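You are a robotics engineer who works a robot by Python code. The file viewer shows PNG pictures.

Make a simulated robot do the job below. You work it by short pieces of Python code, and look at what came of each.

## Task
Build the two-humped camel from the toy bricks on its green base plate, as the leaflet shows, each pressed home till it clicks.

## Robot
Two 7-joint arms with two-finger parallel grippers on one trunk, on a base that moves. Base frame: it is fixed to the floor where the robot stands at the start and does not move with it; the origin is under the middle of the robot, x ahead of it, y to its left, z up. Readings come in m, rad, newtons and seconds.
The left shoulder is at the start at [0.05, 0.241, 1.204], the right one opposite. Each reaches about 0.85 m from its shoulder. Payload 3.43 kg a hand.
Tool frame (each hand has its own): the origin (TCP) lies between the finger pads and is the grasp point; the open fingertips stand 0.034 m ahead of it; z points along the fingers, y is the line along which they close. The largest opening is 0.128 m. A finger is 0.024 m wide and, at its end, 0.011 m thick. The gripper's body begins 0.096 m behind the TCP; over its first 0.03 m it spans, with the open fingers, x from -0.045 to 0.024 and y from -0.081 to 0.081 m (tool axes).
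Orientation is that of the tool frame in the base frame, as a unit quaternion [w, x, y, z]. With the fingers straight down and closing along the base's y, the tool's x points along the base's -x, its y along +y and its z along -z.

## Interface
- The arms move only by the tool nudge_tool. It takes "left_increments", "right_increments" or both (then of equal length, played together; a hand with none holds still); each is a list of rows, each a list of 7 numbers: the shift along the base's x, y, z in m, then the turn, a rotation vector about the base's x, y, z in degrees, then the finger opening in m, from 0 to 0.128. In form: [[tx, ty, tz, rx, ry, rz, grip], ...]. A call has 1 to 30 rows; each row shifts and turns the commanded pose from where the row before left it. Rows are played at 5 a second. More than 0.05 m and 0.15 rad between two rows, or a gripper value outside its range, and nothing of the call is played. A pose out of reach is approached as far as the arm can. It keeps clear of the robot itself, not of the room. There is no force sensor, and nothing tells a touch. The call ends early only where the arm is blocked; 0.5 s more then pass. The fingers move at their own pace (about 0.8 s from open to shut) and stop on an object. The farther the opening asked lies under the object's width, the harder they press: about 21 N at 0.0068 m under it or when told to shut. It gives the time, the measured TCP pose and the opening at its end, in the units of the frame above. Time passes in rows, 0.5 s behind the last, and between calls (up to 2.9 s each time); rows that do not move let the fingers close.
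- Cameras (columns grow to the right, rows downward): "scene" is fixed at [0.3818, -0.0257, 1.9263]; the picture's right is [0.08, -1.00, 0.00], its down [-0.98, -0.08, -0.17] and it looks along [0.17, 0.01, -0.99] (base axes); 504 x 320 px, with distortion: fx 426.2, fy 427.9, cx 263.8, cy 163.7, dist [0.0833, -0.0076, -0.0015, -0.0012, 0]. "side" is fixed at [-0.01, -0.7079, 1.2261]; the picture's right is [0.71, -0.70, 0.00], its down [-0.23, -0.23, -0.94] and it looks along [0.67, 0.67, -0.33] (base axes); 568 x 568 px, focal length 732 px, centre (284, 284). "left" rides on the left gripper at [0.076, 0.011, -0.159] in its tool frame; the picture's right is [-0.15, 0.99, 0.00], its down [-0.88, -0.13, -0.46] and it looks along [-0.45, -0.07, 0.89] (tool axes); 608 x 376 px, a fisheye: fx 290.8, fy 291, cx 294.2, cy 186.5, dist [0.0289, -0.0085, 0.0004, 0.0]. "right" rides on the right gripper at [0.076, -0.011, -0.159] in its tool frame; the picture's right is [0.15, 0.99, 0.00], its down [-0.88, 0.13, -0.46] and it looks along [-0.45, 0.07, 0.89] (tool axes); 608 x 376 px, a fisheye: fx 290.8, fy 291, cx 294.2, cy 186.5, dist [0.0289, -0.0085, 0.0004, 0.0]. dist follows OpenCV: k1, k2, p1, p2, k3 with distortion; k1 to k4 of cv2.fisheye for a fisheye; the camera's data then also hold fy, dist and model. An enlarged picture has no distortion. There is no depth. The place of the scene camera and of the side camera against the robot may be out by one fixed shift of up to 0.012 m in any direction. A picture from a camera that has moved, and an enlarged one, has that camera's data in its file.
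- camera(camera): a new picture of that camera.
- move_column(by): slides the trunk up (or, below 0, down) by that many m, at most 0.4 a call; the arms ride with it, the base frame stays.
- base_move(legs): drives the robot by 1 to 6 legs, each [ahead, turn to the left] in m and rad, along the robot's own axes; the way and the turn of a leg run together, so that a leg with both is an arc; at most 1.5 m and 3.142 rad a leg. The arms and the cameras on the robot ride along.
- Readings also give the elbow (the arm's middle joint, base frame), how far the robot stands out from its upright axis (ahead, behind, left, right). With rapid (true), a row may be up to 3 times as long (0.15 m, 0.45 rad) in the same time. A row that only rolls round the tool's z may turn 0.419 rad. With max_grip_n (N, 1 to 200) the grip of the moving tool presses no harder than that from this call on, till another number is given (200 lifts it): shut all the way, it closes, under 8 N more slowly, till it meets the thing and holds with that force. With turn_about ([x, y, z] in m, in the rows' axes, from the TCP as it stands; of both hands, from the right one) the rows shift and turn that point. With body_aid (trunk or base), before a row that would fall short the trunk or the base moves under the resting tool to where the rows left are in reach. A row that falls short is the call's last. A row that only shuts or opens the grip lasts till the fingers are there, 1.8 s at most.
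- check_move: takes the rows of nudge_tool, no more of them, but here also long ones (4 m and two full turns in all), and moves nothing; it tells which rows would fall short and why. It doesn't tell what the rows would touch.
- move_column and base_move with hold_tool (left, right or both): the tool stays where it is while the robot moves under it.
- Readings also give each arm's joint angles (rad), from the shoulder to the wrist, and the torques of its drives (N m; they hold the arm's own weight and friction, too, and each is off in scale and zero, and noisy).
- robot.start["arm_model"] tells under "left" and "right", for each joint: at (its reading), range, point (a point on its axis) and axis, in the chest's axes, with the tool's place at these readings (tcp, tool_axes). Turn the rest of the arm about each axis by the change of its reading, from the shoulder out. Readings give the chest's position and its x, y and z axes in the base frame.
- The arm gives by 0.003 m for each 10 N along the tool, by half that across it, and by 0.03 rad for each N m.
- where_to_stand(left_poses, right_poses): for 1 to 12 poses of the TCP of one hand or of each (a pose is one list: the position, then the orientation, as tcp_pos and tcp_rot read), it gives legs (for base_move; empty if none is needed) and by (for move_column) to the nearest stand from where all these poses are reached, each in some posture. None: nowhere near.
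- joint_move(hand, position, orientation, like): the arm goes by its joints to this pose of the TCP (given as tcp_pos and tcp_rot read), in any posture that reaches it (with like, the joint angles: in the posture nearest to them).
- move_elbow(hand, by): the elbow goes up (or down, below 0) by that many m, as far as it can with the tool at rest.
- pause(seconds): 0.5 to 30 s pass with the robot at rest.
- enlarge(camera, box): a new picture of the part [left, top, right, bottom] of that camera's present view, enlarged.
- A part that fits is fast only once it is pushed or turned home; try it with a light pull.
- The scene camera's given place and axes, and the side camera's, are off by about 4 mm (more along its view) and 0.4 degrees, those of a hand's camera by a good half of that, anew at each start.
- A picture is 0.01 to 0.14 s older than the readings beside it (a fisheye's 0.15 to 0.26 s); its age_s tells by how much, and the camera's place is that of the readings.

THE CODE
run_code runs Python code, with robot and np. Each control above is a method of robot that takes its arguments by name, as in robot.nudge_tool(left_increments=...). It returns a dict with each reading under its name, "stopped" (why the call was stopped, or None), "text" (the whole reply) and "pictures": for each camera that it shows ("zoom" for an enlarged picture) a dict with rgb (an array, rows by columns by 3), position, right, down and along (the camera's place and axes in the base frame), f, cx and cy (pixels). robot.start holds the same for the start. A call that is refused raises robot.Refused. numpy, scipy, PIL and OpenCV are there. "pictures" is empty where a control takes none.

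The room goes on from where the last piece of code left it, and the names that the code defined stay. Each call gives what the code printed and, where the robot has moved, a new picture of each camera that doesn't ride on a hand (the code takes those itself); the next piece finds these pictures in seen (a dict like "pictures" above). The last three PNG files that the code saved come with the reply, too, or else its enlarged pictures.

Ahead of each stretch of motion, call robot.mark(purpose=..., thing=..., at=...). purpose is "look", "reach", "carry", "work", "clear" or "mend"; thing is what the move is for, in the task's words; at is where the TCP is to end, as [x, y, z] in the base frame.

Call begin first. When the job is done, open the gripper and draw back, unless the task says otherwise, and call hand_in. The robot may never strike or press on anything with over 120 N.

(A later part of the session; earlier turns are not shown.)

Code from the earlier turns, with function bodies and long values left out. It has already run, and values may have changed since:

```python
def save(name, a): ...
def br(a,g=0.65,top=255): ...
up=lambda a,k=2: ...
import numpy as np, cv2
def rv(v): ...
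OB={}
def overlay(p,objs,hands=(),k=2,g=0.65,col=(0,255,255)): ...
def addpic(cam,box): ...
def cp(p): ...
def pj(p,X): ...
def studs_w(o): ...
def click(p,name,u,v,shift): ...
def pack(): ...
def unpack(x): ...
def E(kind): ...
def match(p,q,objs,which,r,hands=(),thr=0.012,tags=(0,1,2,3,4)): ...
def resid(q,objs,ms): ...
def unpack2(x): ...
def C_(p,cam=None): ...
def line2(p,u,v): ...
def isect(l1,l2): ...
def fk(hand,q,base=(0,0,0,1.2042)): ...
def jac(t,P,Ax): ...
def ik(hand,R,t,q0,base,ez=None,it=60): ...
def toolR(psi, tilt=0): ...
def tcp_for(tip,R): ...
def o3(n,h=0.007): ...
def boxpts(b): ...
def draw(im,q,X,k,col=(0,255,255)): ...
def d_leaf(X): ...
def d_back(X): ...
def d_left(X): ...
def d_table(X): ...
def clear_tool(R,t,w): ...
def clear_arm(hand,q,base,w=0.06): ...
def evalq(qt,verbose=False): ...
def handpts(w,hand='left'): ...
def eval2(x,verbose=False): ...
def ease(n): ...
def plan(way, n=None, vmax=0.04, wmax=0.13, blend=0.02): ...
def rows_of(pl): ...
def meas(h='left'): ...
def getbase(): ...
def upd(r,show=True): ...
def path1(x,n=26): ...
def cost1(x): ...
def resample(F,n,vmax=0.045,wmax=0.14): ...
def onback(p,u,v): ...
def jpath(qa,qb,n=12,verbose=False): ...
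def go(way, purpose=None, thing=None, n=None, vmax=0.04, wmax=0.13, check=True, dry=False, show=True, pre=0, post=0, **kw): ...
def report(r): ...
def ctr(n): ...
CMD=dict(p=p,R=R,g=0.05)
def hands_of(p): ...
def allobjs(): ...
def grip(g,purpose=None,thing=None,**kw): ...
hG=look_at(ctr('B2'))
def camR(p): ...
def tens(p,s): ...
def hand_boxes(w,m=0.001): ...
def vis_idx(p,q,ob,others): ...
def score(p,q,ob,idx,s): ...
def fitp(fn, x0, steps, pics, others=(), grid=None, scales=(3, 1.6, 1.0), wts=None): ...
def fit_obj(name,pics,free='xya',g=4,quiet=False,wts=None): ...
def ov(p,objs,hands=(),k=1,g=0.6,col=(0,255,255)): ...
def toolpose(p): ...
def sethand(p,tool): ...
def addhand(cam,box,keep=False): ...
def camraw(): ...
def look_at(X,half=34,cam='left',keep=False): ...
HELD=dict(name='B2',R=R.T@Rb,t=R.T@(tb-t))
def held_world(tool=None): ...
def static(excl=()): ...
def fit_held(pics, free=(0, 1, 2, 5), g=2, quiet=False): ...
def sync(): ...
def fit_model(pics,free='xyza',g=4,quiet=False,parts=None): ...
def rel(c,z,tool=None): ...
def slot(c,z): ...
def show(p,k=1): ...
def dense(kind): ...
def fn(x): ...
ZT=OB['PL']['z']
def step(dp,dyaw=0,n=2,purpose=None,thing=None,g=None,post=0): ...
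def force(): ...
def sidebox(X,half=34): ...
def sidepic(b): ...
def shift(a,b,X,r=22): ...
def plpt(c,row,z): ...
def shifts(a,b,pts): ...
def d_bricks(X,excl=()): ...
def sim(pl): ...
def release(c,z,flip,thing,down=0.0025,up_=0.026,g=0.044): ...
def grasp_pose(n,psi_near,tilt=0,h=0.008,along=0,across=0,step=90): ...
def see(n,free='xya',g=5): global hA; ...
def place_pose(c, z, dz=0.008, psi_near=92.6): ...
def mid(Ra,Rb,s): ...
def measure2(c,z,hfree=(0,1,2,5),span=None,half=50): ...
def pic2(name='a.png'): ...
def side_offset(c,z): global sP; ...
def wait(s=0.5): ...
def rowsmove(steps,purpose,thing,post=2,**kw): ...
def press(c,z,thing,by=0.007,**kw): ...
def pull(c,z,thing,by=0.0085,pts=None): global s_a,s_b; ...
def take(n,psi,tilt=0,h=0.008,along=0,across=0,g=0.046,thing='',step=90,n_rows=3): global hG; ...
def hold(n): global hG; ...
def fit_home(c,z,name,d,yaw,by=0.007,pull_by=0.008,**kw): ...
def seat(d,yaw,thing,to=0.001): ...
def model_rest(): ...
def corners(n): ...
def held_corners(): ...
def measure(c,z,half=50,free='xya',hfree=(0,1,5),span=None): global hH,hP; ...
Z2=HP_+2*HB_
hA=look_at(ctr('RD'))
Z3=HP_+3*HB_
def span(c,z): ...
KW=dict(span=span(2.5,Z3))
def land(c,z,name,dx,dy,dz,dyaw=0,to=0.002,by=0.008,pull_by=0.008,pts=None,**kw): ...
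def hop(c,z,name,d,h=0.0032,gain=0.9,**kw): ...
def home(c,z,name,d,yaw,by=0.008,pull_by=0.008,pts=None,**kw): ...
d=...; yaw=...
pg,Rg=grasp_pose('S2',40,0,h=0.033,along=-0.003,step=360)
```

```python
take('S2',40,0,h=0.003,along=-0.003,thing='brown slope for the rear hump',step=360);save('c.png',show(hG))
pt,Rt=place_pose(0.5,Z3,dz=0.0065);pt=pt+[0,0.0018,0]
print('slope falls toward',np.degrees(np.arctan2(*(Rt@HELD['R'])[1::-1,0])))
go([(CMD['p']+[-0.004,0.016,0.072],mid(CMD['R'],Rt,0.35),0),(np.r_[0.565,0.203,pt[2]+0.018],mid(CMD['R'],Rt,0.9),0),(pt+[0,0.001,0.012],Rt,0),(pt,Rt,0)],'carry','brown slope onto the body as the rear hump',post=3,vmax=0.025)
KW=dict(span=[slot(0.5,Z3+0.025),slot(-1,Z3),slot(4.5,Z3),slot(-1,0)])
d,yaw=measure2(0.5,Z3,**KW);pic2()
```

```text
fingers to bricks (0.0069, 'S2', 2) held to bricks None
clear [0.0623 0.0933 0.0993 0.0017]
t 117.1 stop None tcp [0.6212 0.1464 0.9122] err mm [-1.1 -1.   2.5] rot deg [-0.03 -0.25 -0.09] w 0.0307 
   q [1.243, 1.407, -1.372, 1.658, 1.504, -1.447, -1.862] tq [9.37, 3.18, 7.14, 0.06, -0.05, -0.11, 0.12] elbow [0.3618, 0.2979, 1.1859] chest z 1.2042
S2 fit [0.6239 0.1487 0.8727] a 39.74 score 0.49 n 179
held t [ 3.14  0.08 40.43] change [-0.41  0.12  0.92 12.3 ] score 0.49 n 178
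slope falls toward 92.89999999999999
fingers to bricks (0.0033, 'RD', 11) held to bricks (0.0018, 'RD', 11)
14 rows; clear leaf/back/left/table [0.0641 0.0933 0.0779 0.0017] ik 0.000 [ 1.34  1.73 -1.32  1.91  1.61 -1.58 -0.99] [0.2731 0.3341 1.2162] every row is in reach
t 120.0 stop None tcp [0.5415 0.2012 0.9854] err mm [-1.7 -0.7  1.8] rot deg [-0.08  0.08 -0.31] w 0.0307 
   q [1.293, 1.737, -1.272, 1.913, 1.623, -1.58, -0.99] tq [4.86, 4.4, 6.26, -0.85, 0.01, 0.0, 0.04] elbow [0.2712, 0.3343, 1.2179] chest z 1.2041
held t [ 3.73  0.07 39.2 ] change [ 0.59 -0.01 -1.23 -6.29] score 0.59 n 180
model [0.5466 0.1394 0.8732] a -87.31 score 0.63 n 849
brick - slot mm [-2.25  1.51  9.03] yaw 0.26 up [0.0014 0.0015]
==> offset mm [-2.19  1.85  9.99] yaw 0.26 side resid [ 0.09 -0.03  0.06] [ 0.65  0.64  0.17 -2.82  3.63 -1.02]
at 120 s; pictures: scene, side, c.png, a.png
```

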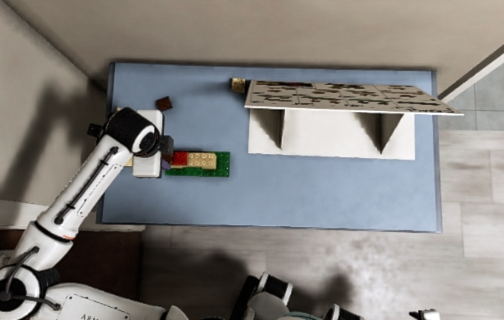

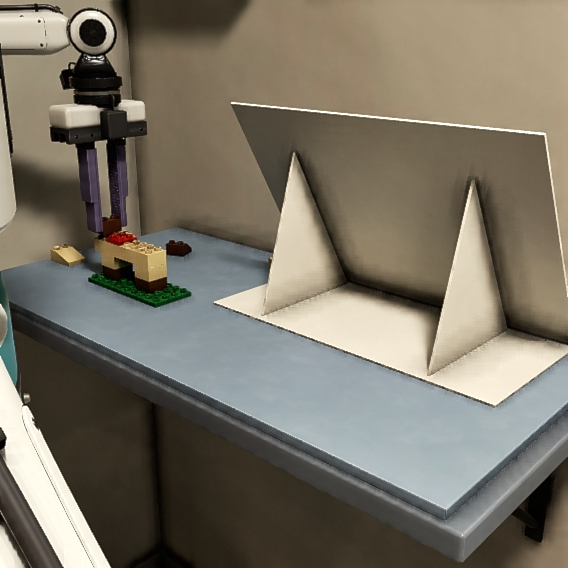

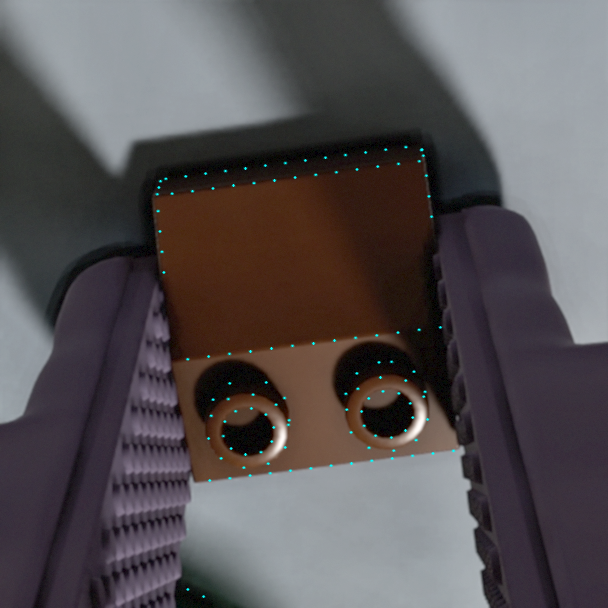

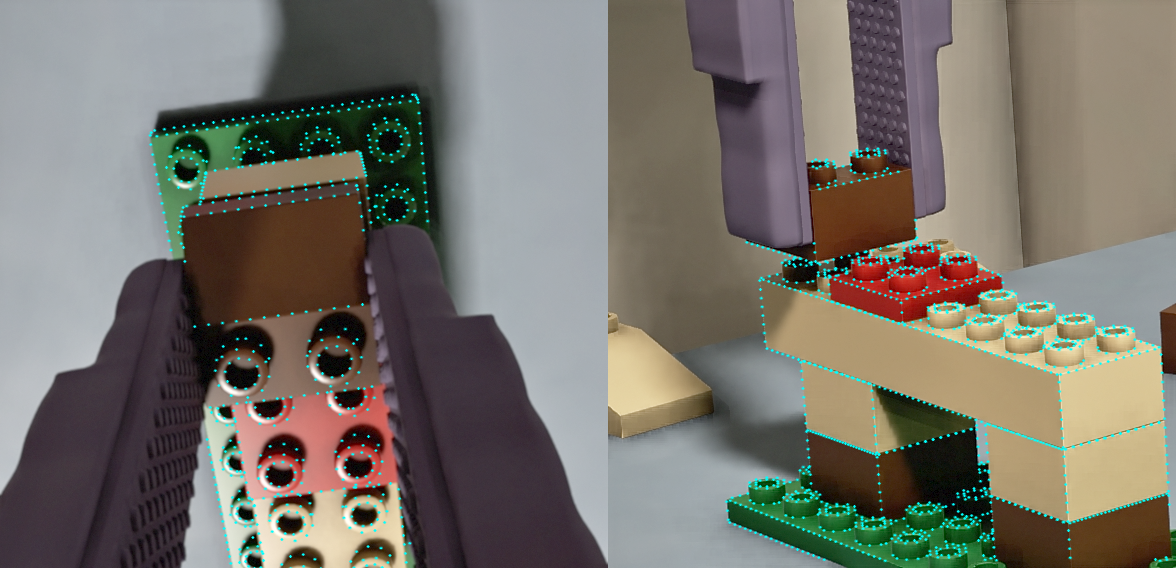

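```python
rowsmove([(0.0021,-0.0011,-0.002,-0.2),(0,0,-0.0015),(0,0,-0.0012)],'carry','brown slope onto the body as the rear hump',post=3);d,yaw=measure2(0.5,Z3,**KW);pic2()
```

```text
t 121.3 stop None tcp [0.5449 0.1994 0.9797] err mm [-0.4 -1.4  0.8] rot deg [-0.08  0.08 -0.11] w 0.0307 
   q [1.285, 1.726, -1.279, 1.906, 1.618, -1.567, -0.986] tq [5.32, 4.24, 6.64, -0.56, -0.06, -0.1, 0.03] elbow [0.2736, 0.3325, 1.2149] chest z 1.2041
held t [ 3.8   0.08 39.04] change [ 0.07  0.01 -0.16 -1.11] score 0.58 n 180
model [0.5474 0.1391 0.8724] a -87.29 score 0.62 n 871
brick - slot mm [0.3  0.14 4.22] yaw 0.31 up [0.0014 0.0015]
==> offset mm [0.41 0.47 5.23] yaw 0.31 side resid [ 0.21 -0.1   0.08] [ 0.65  0.6  -0.78 -2.14  3.02 -1.06]
at 121 s; pictures: scene, side, a.png
```

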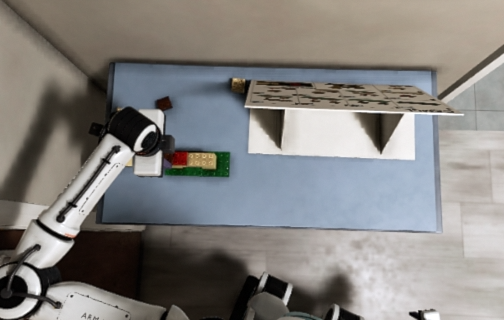

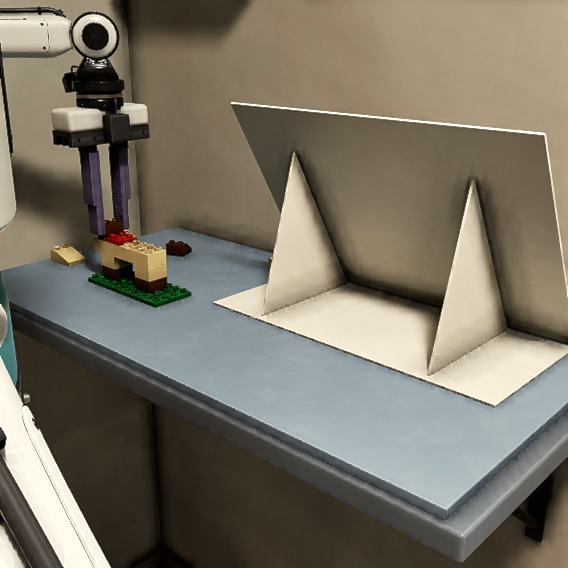

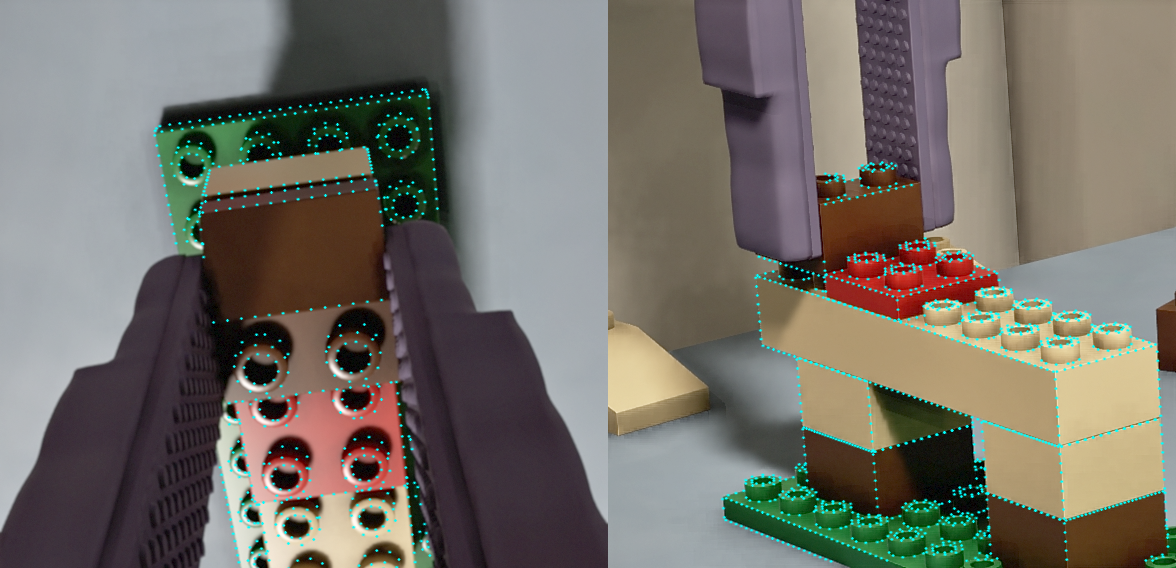

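```python
PT=lambda c,z: dict(plate_c9=plpt(9,0,0.008),plate_c0=plpt(0.5,0,0.008),body=plpt(6,0.5,Z2+0.018),brick=plpt(c,1.5,z))
d,yaw,ok=land(0.5,Z3,'rear hump',-0.0005,-0.0007,d[2],-0.2,pts=PT(1.3,Z3+0.02),**KW)
```

```text
t 122.4 stop None tcp [0.5429 0.2    0.9785] err mm [-1.9 -0.1  2.8] rot deg [0.   0.   0.17] w 0.0307 
   q [1.281, 1.728, -1.281, 1.908, 1.616, -1.56, -0.988] tq [3.78, 3.83, 4.73, -0.59, 0.02, -0.06, -0.01] elbow [0.2754, 0.3322, 1.2191] chest z 1.2042
held t [ 3.79  0.08 39.05] change [-0.01 -0.01  0.01 -0.93] score 0.56 n 180
model [0.5456 0.1396 0.8723] a -87.14 score 0.64 n 879
brick - slot mm [0.32 0.28 3.17] yaw 0.29 up [0. 0.]
==> offset mm [0.38 0.62 4.13] yaw 0.29 side resid [ 0.07 -0.02  0.05] [ 0.66  0.61  0.82 -1.85  4.53 -1.49]
NOT SEATED
at 122 s; pictures: scene, side, a.png
```

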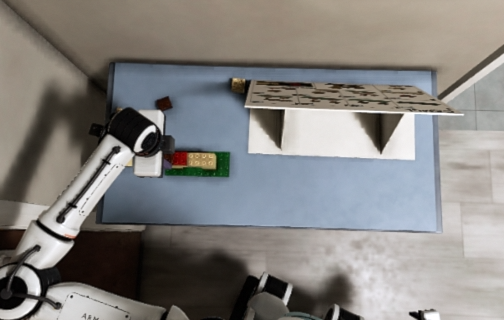

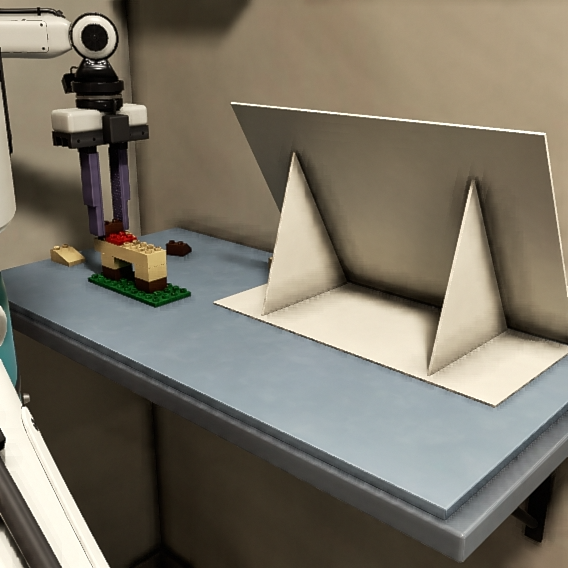

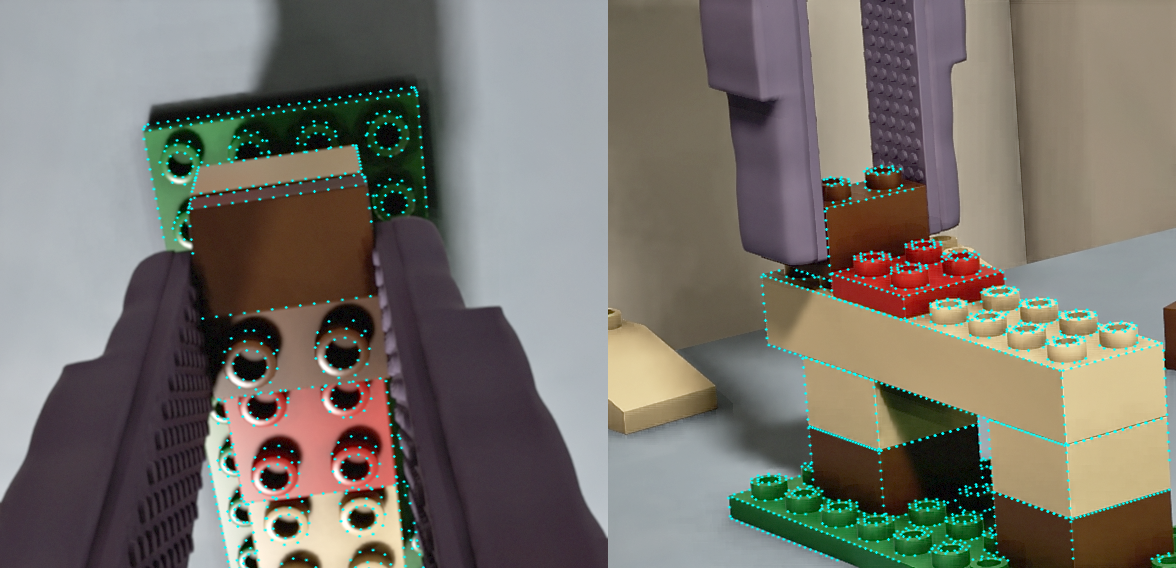

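```python
d,yaw=hop(0.5,Z3,'rear hump',d+[0.0001,0.0002,0],h=0.003,gain=1.0,**KW)
d,yaw,ok=home(0.5,Z3,'rear hump',d,yaw,pts=PT(1.3,Z3+0.02),**KW)
```

```text
t 123.9 stop None tcp [0.5432 0.1974 0.9781] err mm [-1.1 -1.9  2.4] rot deg [0.16 0.17 0.17] w 0.0306 
   q [1.279, 1.724, -1.279, 1.911, 1.614, -1.562, -0.981] tq [4.43, 3.07, 5.86, 0.1, 0.19, 0.12, 0.06] elbow [0.2769, 0.3362, 1.2167] chest z 1.2042
held t [ 3.81  0.08 39.01] change [ 0.01 -0.   -0.04 -0.4 ] score 0.56 n 180
model [0.5465 0.1378 0.8723] a -87.06 score 0.64 n 846
brick - slot mm [-0.22 -0.38  2.85] yaw 0.23 up [ 0.0029 -0.0027]
==> offset mm [-0.21 -0.14  3.49] yaw 0.23 side resid [-0.03  0.02  0.02] [ 0.66  0.6   0.2  -1.62  4.4  -1.73]
t 124.8 stop None tcp [0.5433 0.1991 0.9751] err mm [-1.  -0.2  7.4] rot deg [ 0.08 -0.08  0.01] w 0.0307 
   q [1.271, 1.728, -1.286, 1.913, 1.611, -1.543, -0.984] tq [2.28, 3.18, 3.64, -0.49, -0.29, 0.09, 0.04] elbow [0.2765, 0.3345, 1.2177] chest z 1.2037
held t [ 3.85  0.08 38.81] change [ 0.04  0.   -0.21  2.99] score 0.59 n 180
model [0.5467 0.1394 0.873 ] a -87.05 score 0.64 n 860
brick - slot mm [-0.21 -0.32 -0.69] yaw -0.12 up [-0.0014 -0.0015]
==> offset mm [-0.15 -0.07  0.05] yaw -0.12 side resid [ 0.1  -0.05  0.05] [ 0.66  0.62  0.92 -2.79  3.1  -1.14]
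t 125.5 stop None tcp [0.5423 0.1988 0.9769] err mm [-2.  -0.5  1.2] rot deg [0.16 0.   0.09] w 0.0306 
   q [1.272, 1.731, -1.279, 1.92, 1.613, -1.552, -0.979] tq [5.67, 3.49, 6.9, -0.64, 0.08, -0.12, 0.04] elbow [0.2753, 0.3351, 1.2163] chest z 1.2032
plate_c9 right/up mm [-1.66  0.91  0.92]
plate_c0 right/up mm [-1.91  1.13  0.89]
body right/up mm [-1.66  1.08  0.95]
brick right/up mm [-1.65  1.23  0.99]
at 126 s; pictures: scene, side, a.png, b.png
```

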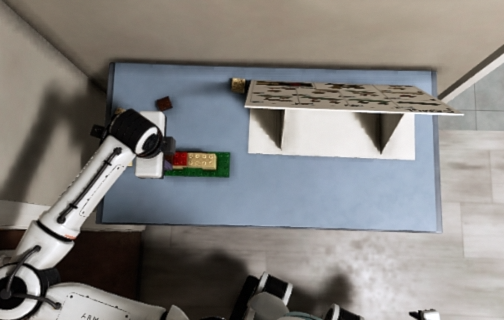

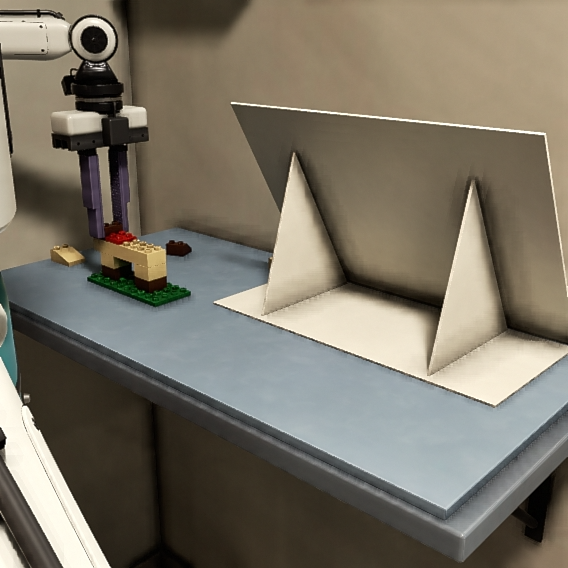

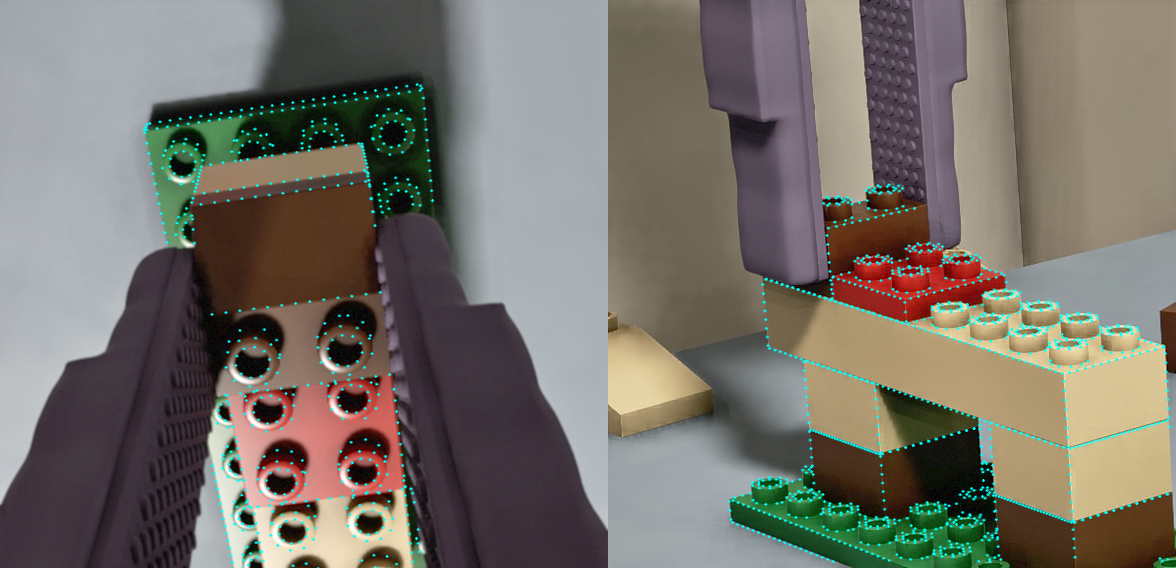

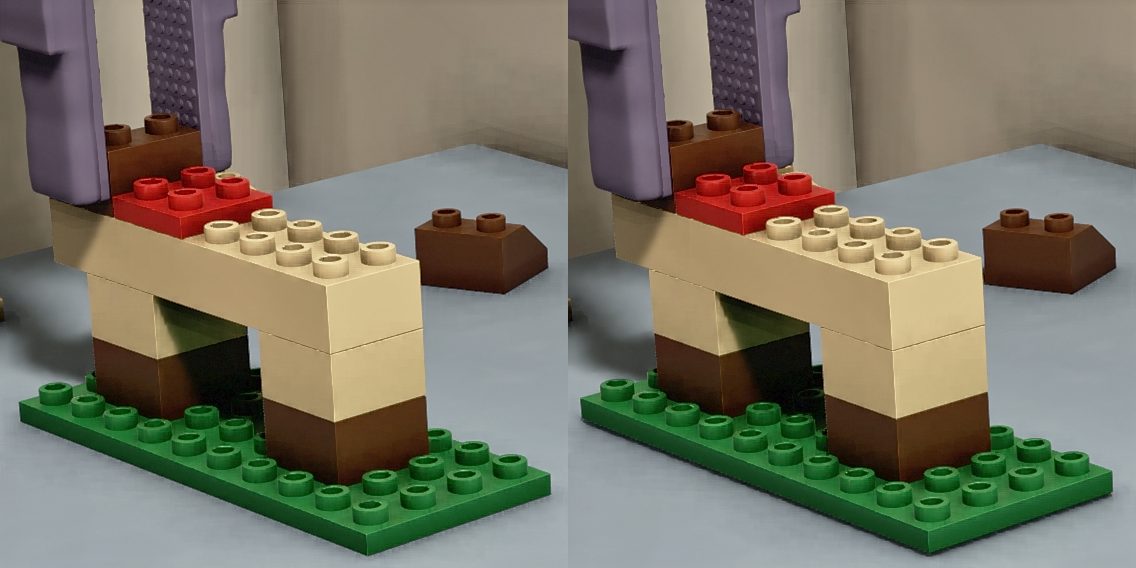

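```python
release(0.5,Z3,np.pi,'rear hump',down=0.0017,up_=0.03);OB['PL'].update(x=0.5451,y=0.1396,z=ZT,a=np.radians(-87.05));sync()
pg,Rg=grasp_pose('S1',205,0,h=0.033,along=0.003,step=180)
go([(np.array([0.62,0.22,1.0]),mid(CMD['R'],Rg,0.55),0.046),(pg+[-0.003,0,0.016],mid(CMD['R'],Rg,0.97),0.048),(pg,Rg,0.048)],'reach','brown slope for the front hump',post=3,vmax=0.03,wmax=0.145)
see('S1');save('a.png',show(hA))
```

```text
t 127.4 stop None tcp [0.5429 0.1984 1.006 ] err mm [-1.4 -0.9  2. ] rot deg [0.16 0.   0.17] w 0.0435 
   q [1.302, 1.726, -1.211, 1.908, 1.639, -1.646, -0.983] tq [5.12, 2.49, 6.48, -0.99, -0.01, -0.12, 0.1] elbow [0.275, 0.3333, 1.2171] chest z 1.2033
fingers to bricks (0.0073, 'S2', 6) held to bricks None
19 rows; clear leaf/back/left/table [0.1329 0.0657 0.0785 0.0317] ik 0.000 [ 1.26  1.28 -1.23  1.16  1.47 -1.57  0.64] [0.3919 0.2742 1.1771] every row is in reach
t 131.5 stop None tcp [0.6877 0.2336 0.9409] err mm [-2.3 -1.1  1.2] rot deg [-0.09 -0.14 -0.15] w 0.0478 
   q [1.3, 1.293, -1.292, 1.168, 1.499, -1.557, 0.646] tq [10.04, 3.94, 6.06, 0.53, 0.04, -0.1, 0.07] elbow [0.3909, 0.2767, 1.1852] chest z 1.2048
S1 fit [0.693  0.2378 0.8727] a 25.78 score 0.54 n 250
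moved by mm 1.7
at 132 s; pictures: scene, side, a.png
```

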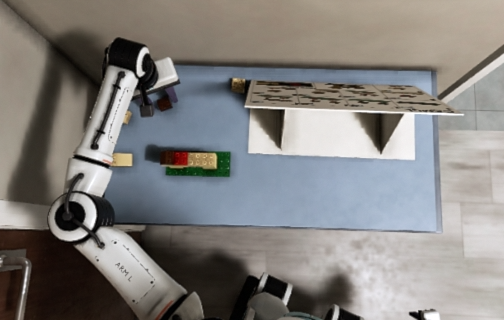

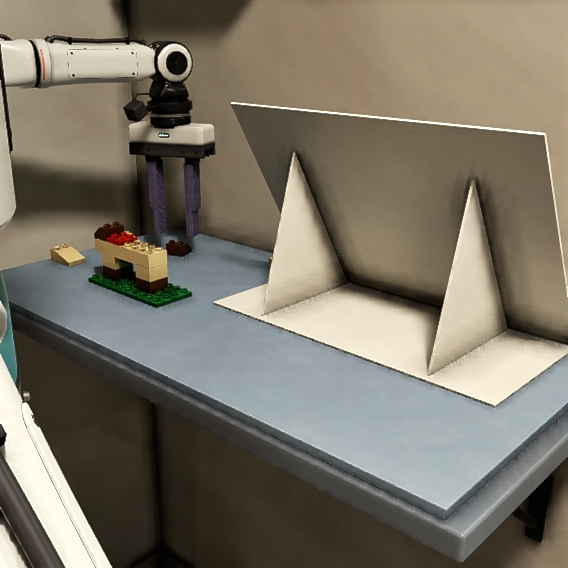

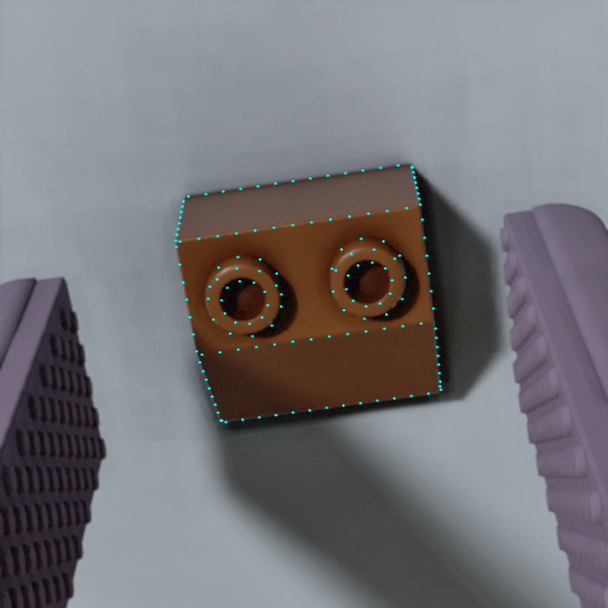

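```python
take('S1',205,0,h=0.003,along=0.003,thing='brown slope for the front hump',step=180)
pt,Rt=place_pose(4.5,Z3,dz=0.006);pt=pt+[0.0013,-0.001,0]
print('slope falls toward',np.degrees(np.arctan2(*(Rt@HELD['R'])[1::-1,0])))
go([(CMD['p']+[-0.012,-0.012,0.04],mid(CMD['R'],Rt,0.12),0),(np.r_[0.60,0.15,pt[2]+0.02],mid(CMD['R'],Rt,0.8),0),(pt+[0,-0.002,0.015],Rt,0),(pt,Rt,0)],'carry','brown slope onto the body as the front hump',post=3,vmax=0.03,wmax=0.145)
KW=dict(span=span(4.5,Z3))
d,yaw=measure2(4.5,Z3,**KW);pic2()
```

```text
fingers to bricks (0.0069, 'S1', 2) held to bricks None
clear [0.1456 0.0654 0.1192 0.0017]
t 133.0 stop None tcp [0.6892 0.2353 0.9108] err mm [-1.1 -1.2  1.1] rot deg [-0.11 -0.03  0.1 ] w 0.0304 
   q [1.237, 1.278, -1.302, 1.138, 1.508, -1.485, 0.642] tq [10.1, 4.44, 5.86, 0.72, 0.03, 0.0, 0.03] elbow [0.3901, 0.2757, 1.1719] chest z 1.2048
S1 fit [0.6935 0.2375 0.8727] a 25.72 score 0.42 n 170
held t [-4.82  0.06 38.13] change [-0.01 -0.    0.02 -0.04] score 0.42 n 171
slope falls toward -87.05000000000001
fingers to bricks (0.0003, 'RD', 17) held to bricks (0.0011, 'RD', 17)
20 rows; clear leaf/back/left/table [0.0915 0.0654 0.0885 0.0017] ik 0.000 [ 1.31  1.62 -1.28  1.98  1.59 -1.59 -0.81] [0.3054 0.3235 1.2093] every row is in reach
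t 137.1 stop None tcp [0.5437 0.1429 0.9823] err mm [-2.4 -0.5  1.5] rot deg [0.07 0.25 0.16] w 0.0304 
   q [1.229, 1.616, -1.192, 1.991, 1.6, -1.602, -0.796] tq [6.98, 4.25, 6.29, -0.22, 0.0, -0.06, 0.01] elbow [0.3067, 0.3226, 1.2088] chest z 1.2048
held t [-4.9   0.05 38.79] change [-0.08 -0.01  0.66  1.86] score 0.55 n 172
model [0.5454 0.1389 0.8729] a -87.00 score 0.55 n 955
brick - slot mm [-1.52 -0.84  6.57] yaw 0.00 up [ 0.0043 -0.0013]
==> offset mm [-1.5  -0.45  7.52] yaw 0.00 side resid [-0.03  0.03  0.04] [ 0.65  0.57  1.68 -2.51  0.78 -5.13]
at 137 s; pictures: scene, side, a.png
```

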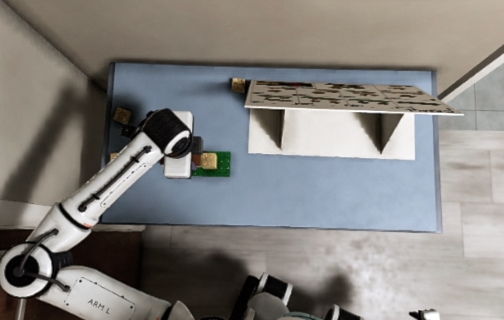

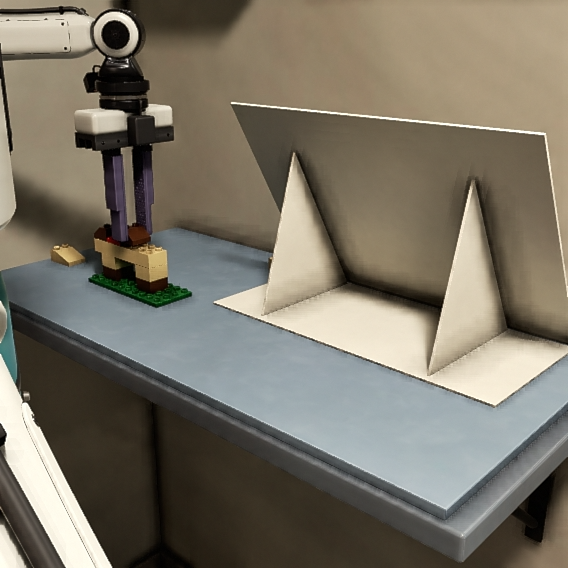

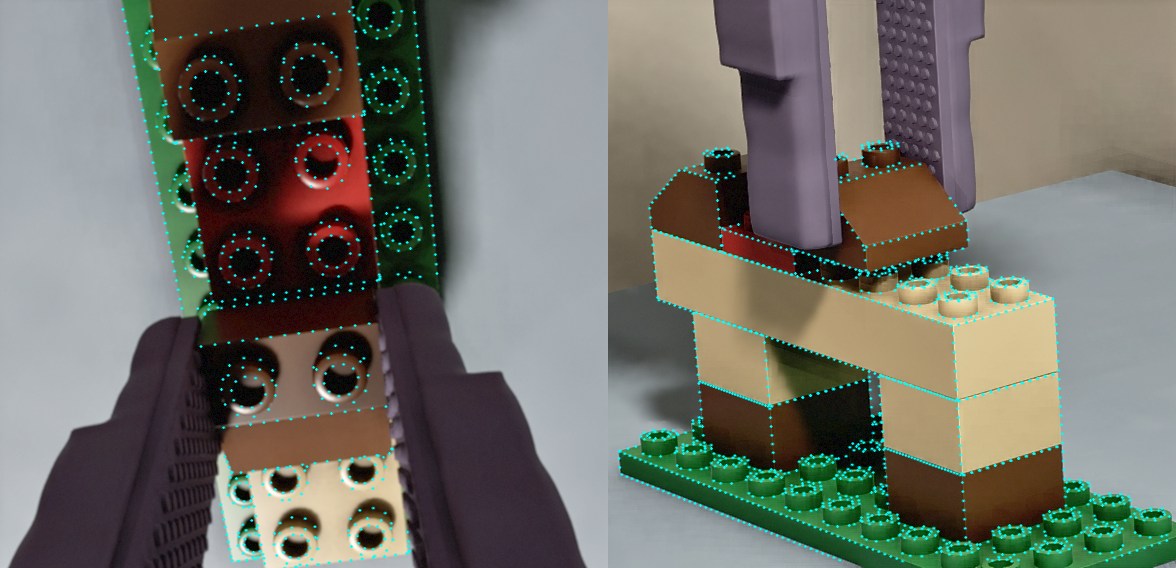

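```python
rowsmove([(0.0014,0,-0.0008),(0,0,-0.0014)],'carry','brown slope onto the body as the front hump',post=3);d,yaw=measure2(4.5,Z3,**KW);pic2()
```

```text
t 138.2 stop None tcp [0.5464 0.142  0.9805] err mm [-1.1 -1.4  1.9] rot deg [0.07 0.25 0.16] w 0.0304 
   q [1.223, 1.613, -1.196, 1.984, 1.595, -1.595, -0.798] tq [6.57, 4.42, 6.26, -0.7, -0.05, -0.07, -0.03] elbow [0.3073, 0.3224, 1.2107] chest z 1.2048
held t [-4.72  0.06 38.39] change [ 0.18  0.01 -0.4   0.44] score 0.53 n 172
model [0.5464 0.1377 0.8737] a -87.09 score 0.54 n 999
brick - slot mm [ 0.18 -0.41  4.39] yaw 0.06 up [ 0.0043 -0.0013]
==> offset mm [ 0.23 -0.14  5.09] yaw 0.06 side resid [ 0.06 -0.02  0.04] [ 0.64  0.55  0.2  -3.1   1.14 -3.45]
at 138 s; pictures: scene, side, a.png
```

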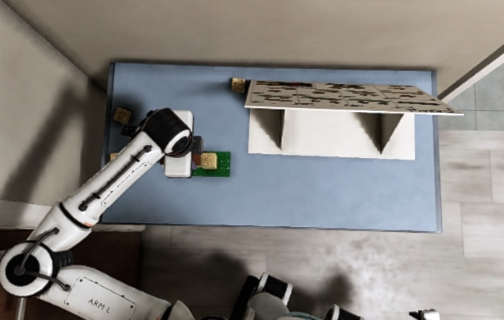

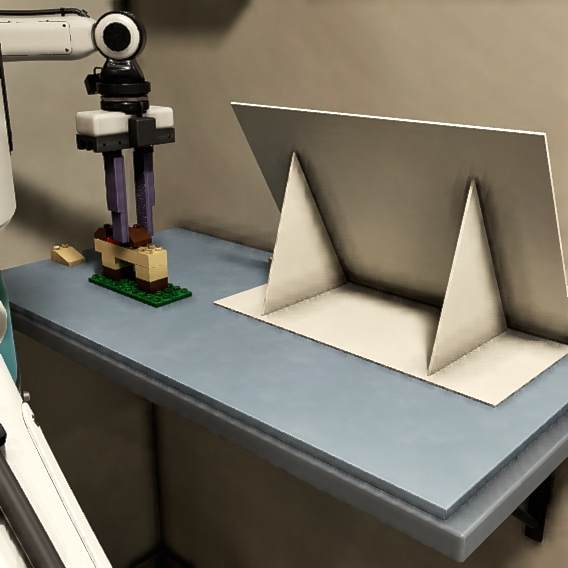

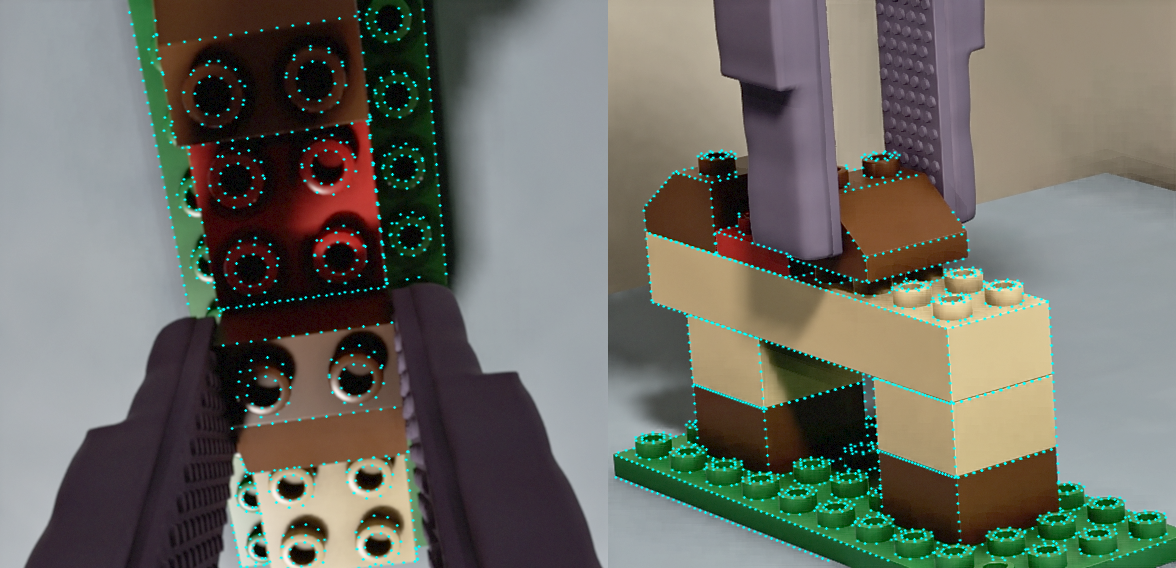

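```python
d,yaw,ok=land(4.5,Z3,'front hump',-0.0004,0.0001,d[2],0,pts=PT(5.2,Z3+0.008),by=0.0085,pull_by=0.0088,**KW)
```

```text
t 139.3 stop None tcp [0.5448 0.1421 0.9786] err mm [-2.3 -1.4  3.1] rot deg [0.16 0.17 0.24] w 0.0304 
   q [1.22, 1.616, -1.197, 1.988, 1.593, -1.588, -0.796] tq [5.36, 3.91, 5.38, 0.1, 0.1, 0.05, -0.01] elbow [0.3078, 0.3237, 1.2108] chest z 1.2049
held t [-4.56  0.08 38.01] change [ 0.16  0.02 -0.38 -0.07] score 0.55 n 164
model [0.5452 0.1376 0.8729] a -86.89 score 0.56 n 963
brick - slot mm [-0.16  0.02  3.64] yaw -0.05 up [ 0.0029 -0.0027]
==> offset mm [-0.16 -0.    3.59] yaw -0.05 side resid [-0.01  0.   -0.  ] [ 0.66  0.54  1.14 -2.21  1.04 -4.89]
t 140.2 stop None tcp [0.5462 0.1421 0.9773] err mm [-0.9 -1.4 10.3] rot deg [ 0.17 -0.16  0.24] w 0.0304 
   q [1.211, 1.616, -1.201, 1.986, 1.588, -1.578, -0.798] tq [2.54, 1.85, 1.88, -0.21, -0.03, 0.3, 0.06] elbow [0.3078, 0.3237, 1.2108] chest z 1.2041
held t [-4.55  0.07 38.  ] change [ 0.01 -0.01 -0.01 -0.15] score 0.56 n 161
model [0.5469 0.1376 0.8741] a -86.89 score 0.54 n 960
brick - slot mm [-0.23  0.03  1.15] yaw -0.05 up [-0.0027 -0.0029]
==> offset mm [-0.21 -0.03  1.03] yaw -0.05 side resid [ 0.08 -0.05  0.01] [ 0.67  0.53 -0.26 -3.65  0.94 -4.61]
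NOT HOME
at 140 s; pictures: scene, side, a.png
```

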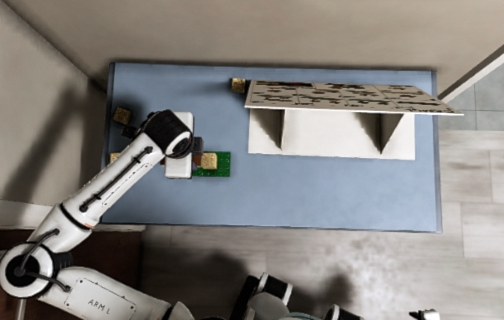

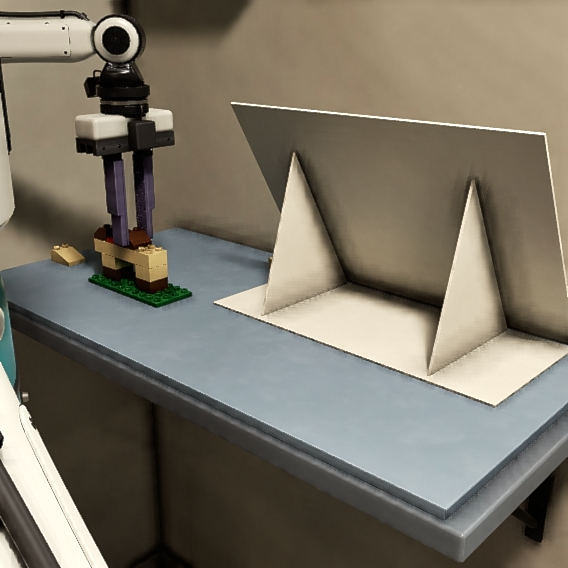

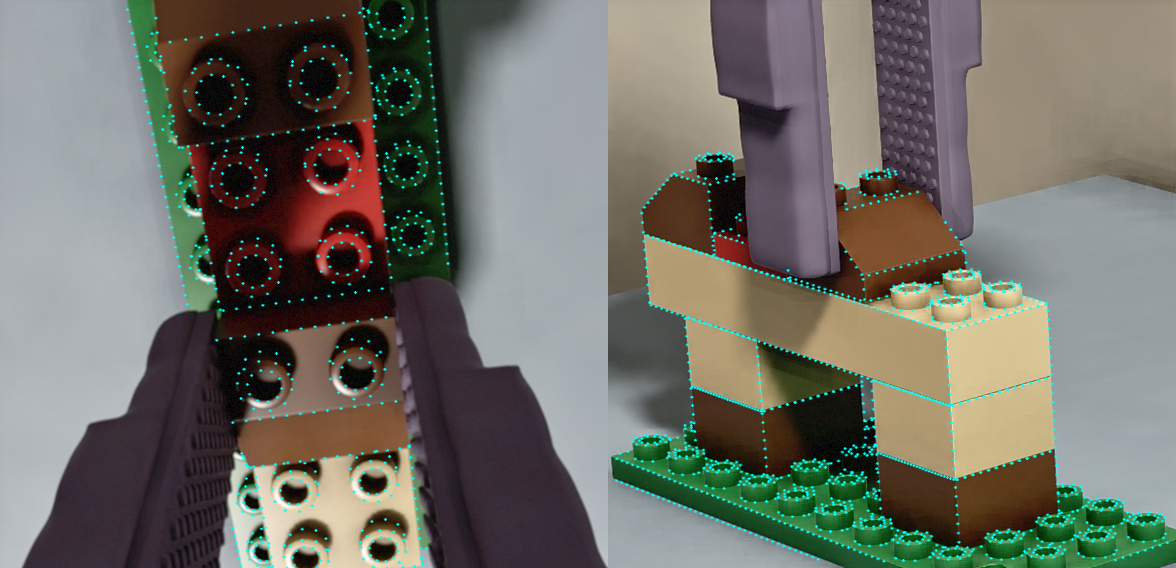

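```python
z_=sidepic(sidebox([slot(3,Z3),slot(5.5,Z3+0.02)],half=30));save('c.png',up(br(z_['rgb'],0.5)))
ax=CMD['R'][:,0]
rows=[[0,0,0.0045,0,0,0,0.],[0,0,0.003,0,0,0,0.],[0,0,0,0,0,0,0.04],[float(-0.0042*ax[0]),float(-0.0042*ax[1]),0.0015,0,0,0,0.04],[0,0,0,0,0,0,0.04],[0,0,0,0,0,0,0.]]
CMD['p']=CMD['p']+np.sum(np.array(rows)[:,:3],0)
robot.mark(purpose='mend',thing='grip the front hump clear of the red plate',at=[float(v) for v in CMD['p']]);report(upd(robot.nudge_tool(left_increments=rows),show=False))
HELD['t']=HELD['t']+[0.0042,0,0.0008];hH=look_at(held_corners());fit_held([hH],free=(0,1,2,5),g=4)
d,yaw=measure2(4.5,Z3,**KW);pic2()
```

```text
t 142.5 stop None tcp [0.5468 0.1375 0.9775] err mm [-0.5 -1.8  1.5] rot deg [ 0.4   0.09 -0.25] w 0.0305 
   q [1.215, 1.606, -1.192, 1.995, 1.588, -1.59, -0.791] tq [6.38, 3.54, 6.21, -0.97, 0.03, -0.16, -0.01] elbow [0.3104, 0.3248, 1.2077] chest z 1.2053
held t [-0.58  0.08 39.73] change [-0.23  0.01  0.93  1.36] score 0.54 n 185
held t [-0.56  0.07 39.72] change [ 0.02 -0.01 -0.01 -0.4 ] score 0.56 n 185
model [0.5471 0.1371 0.8725] a -87.41 score 0.56 n 986
brick - slot mm [-0.26  0.09  1.31] yaw -0.07 up [ 0.0016 -0.007 ]
==> offset mm [-0.26  0.02  1.15] yaw -0.07 side resid [ 0.03 -0.02 -0.  ] [ 0.67  0.54 -0.65 -1.92  0.81 -5.27]
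at 143 s; pictures: scene, side, c.png, a.png
```

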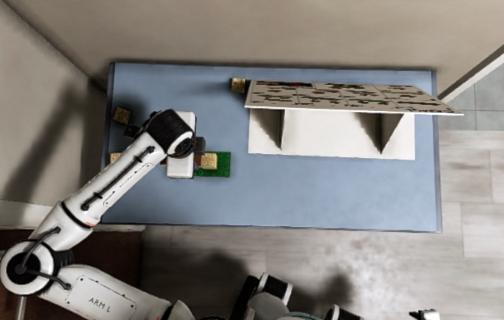

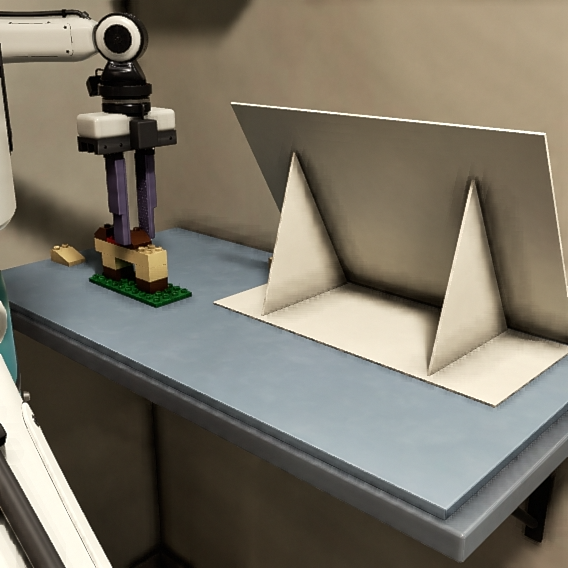

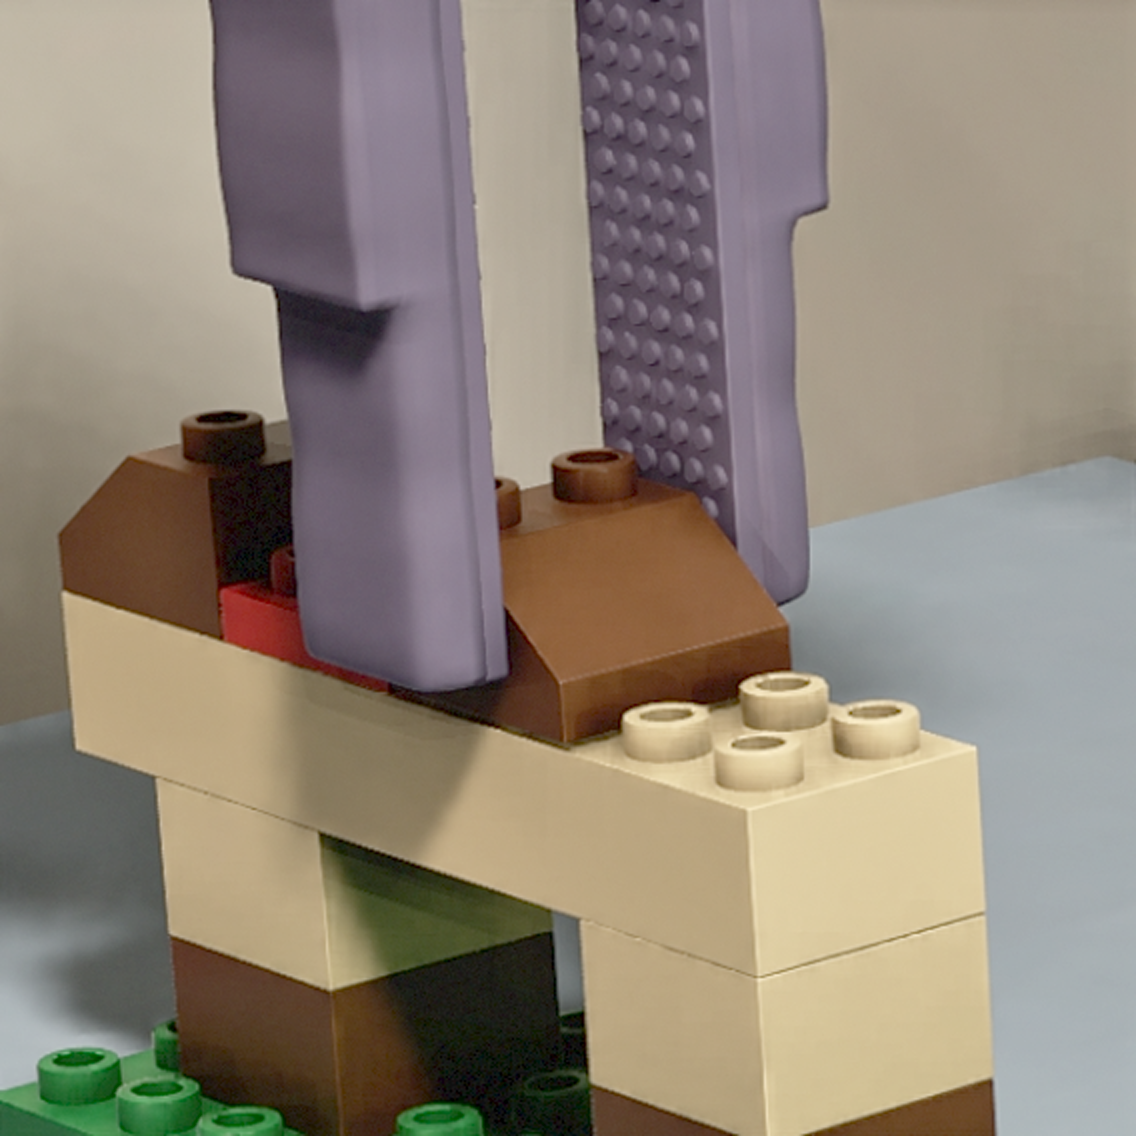

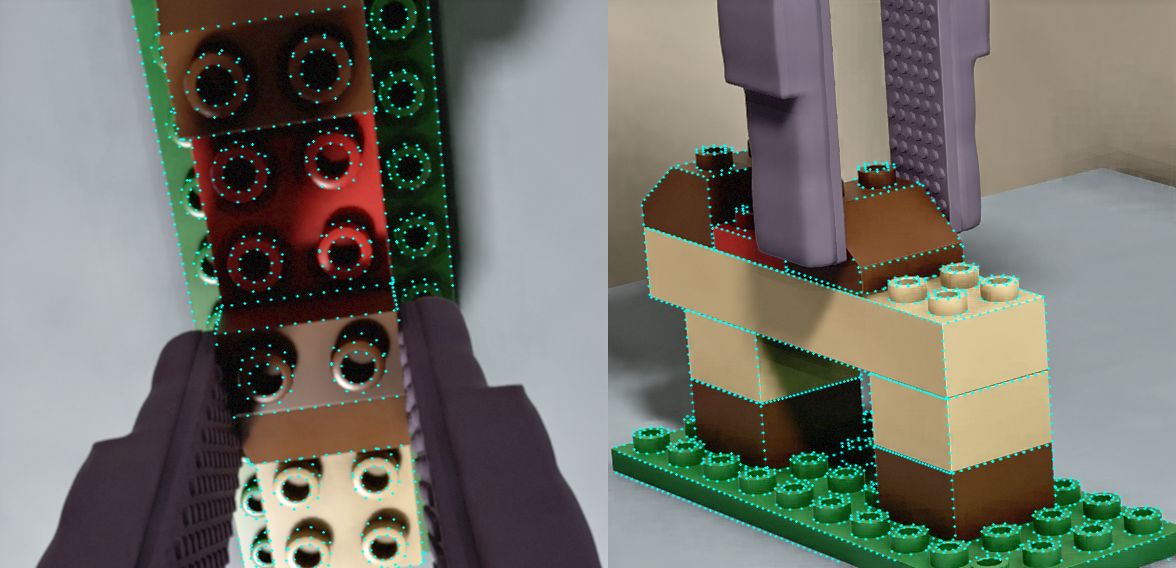

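```python
d,yaw,ok=home(4.5,Z3,'front hump',d,yaw,by=0.009,pull_by=0.0102,pts=PT(5.2,Z3+0.008),**KW)
```

```text
t 143.4 stop None tcp [0.546  0.1383 0.9782] err mm [-1.3 -1.  11.2] rot deg [ 0.17 -0.16 -0.25] w 0.0304 
   q [1.21, 1.606, -1.194, 1.991, 1.585, -1.581, -0.792] tq [2.23, 2.27, 1.69, 0.23, -0.03, 0.63, 0.09] elbow [0.3104, 0.3248, 1.2077] chest z 1.205
held t [-0.51  0.07 39.54] change [ 0.06 -0.   -0.18  1.31] score 0.54 n 184
model [0.5464 0.1378 0.8744] a -87.43 score 0.56 n 980
brick - slot mm [-0.23  0.09  0.3 ] yaw -0.12 up [-0.0028 -0.0029]
==> offset mm [-0.2   0.02  0.16] yaw -0.12 side resid [ 0.1  -0.06  0.01] [ 0.67  0.58  0.34 -3.83  0.96 -5.33]
t 144.2 stop None tcp [0.5467 0.1367 0.9788] err mm [-0.6 -2.6  1.6] rot deg [ 0.24  0.09 -0.17] w 0.0304 
   q [1.211, 1.604, -1.185, 1.995, 1.59, -1.595, -0.787] tq [6.76, 3.72, 6.4, -0.37, -0.04, -0.06, 0.01] elbow [0.3122, 0.3249, 1.2081] chest z 1.2046
plate_c9 right/up mm [0.3  1.22 0.93]
plate_c0 right/up mm [0.17 1.33 0.88]
body right/up mm [0.47 1.35 0.99]
brick right/up mm [-0.52  1.09  0.97]
at 144 s; pictures: scene, side, a.png, b.png
```

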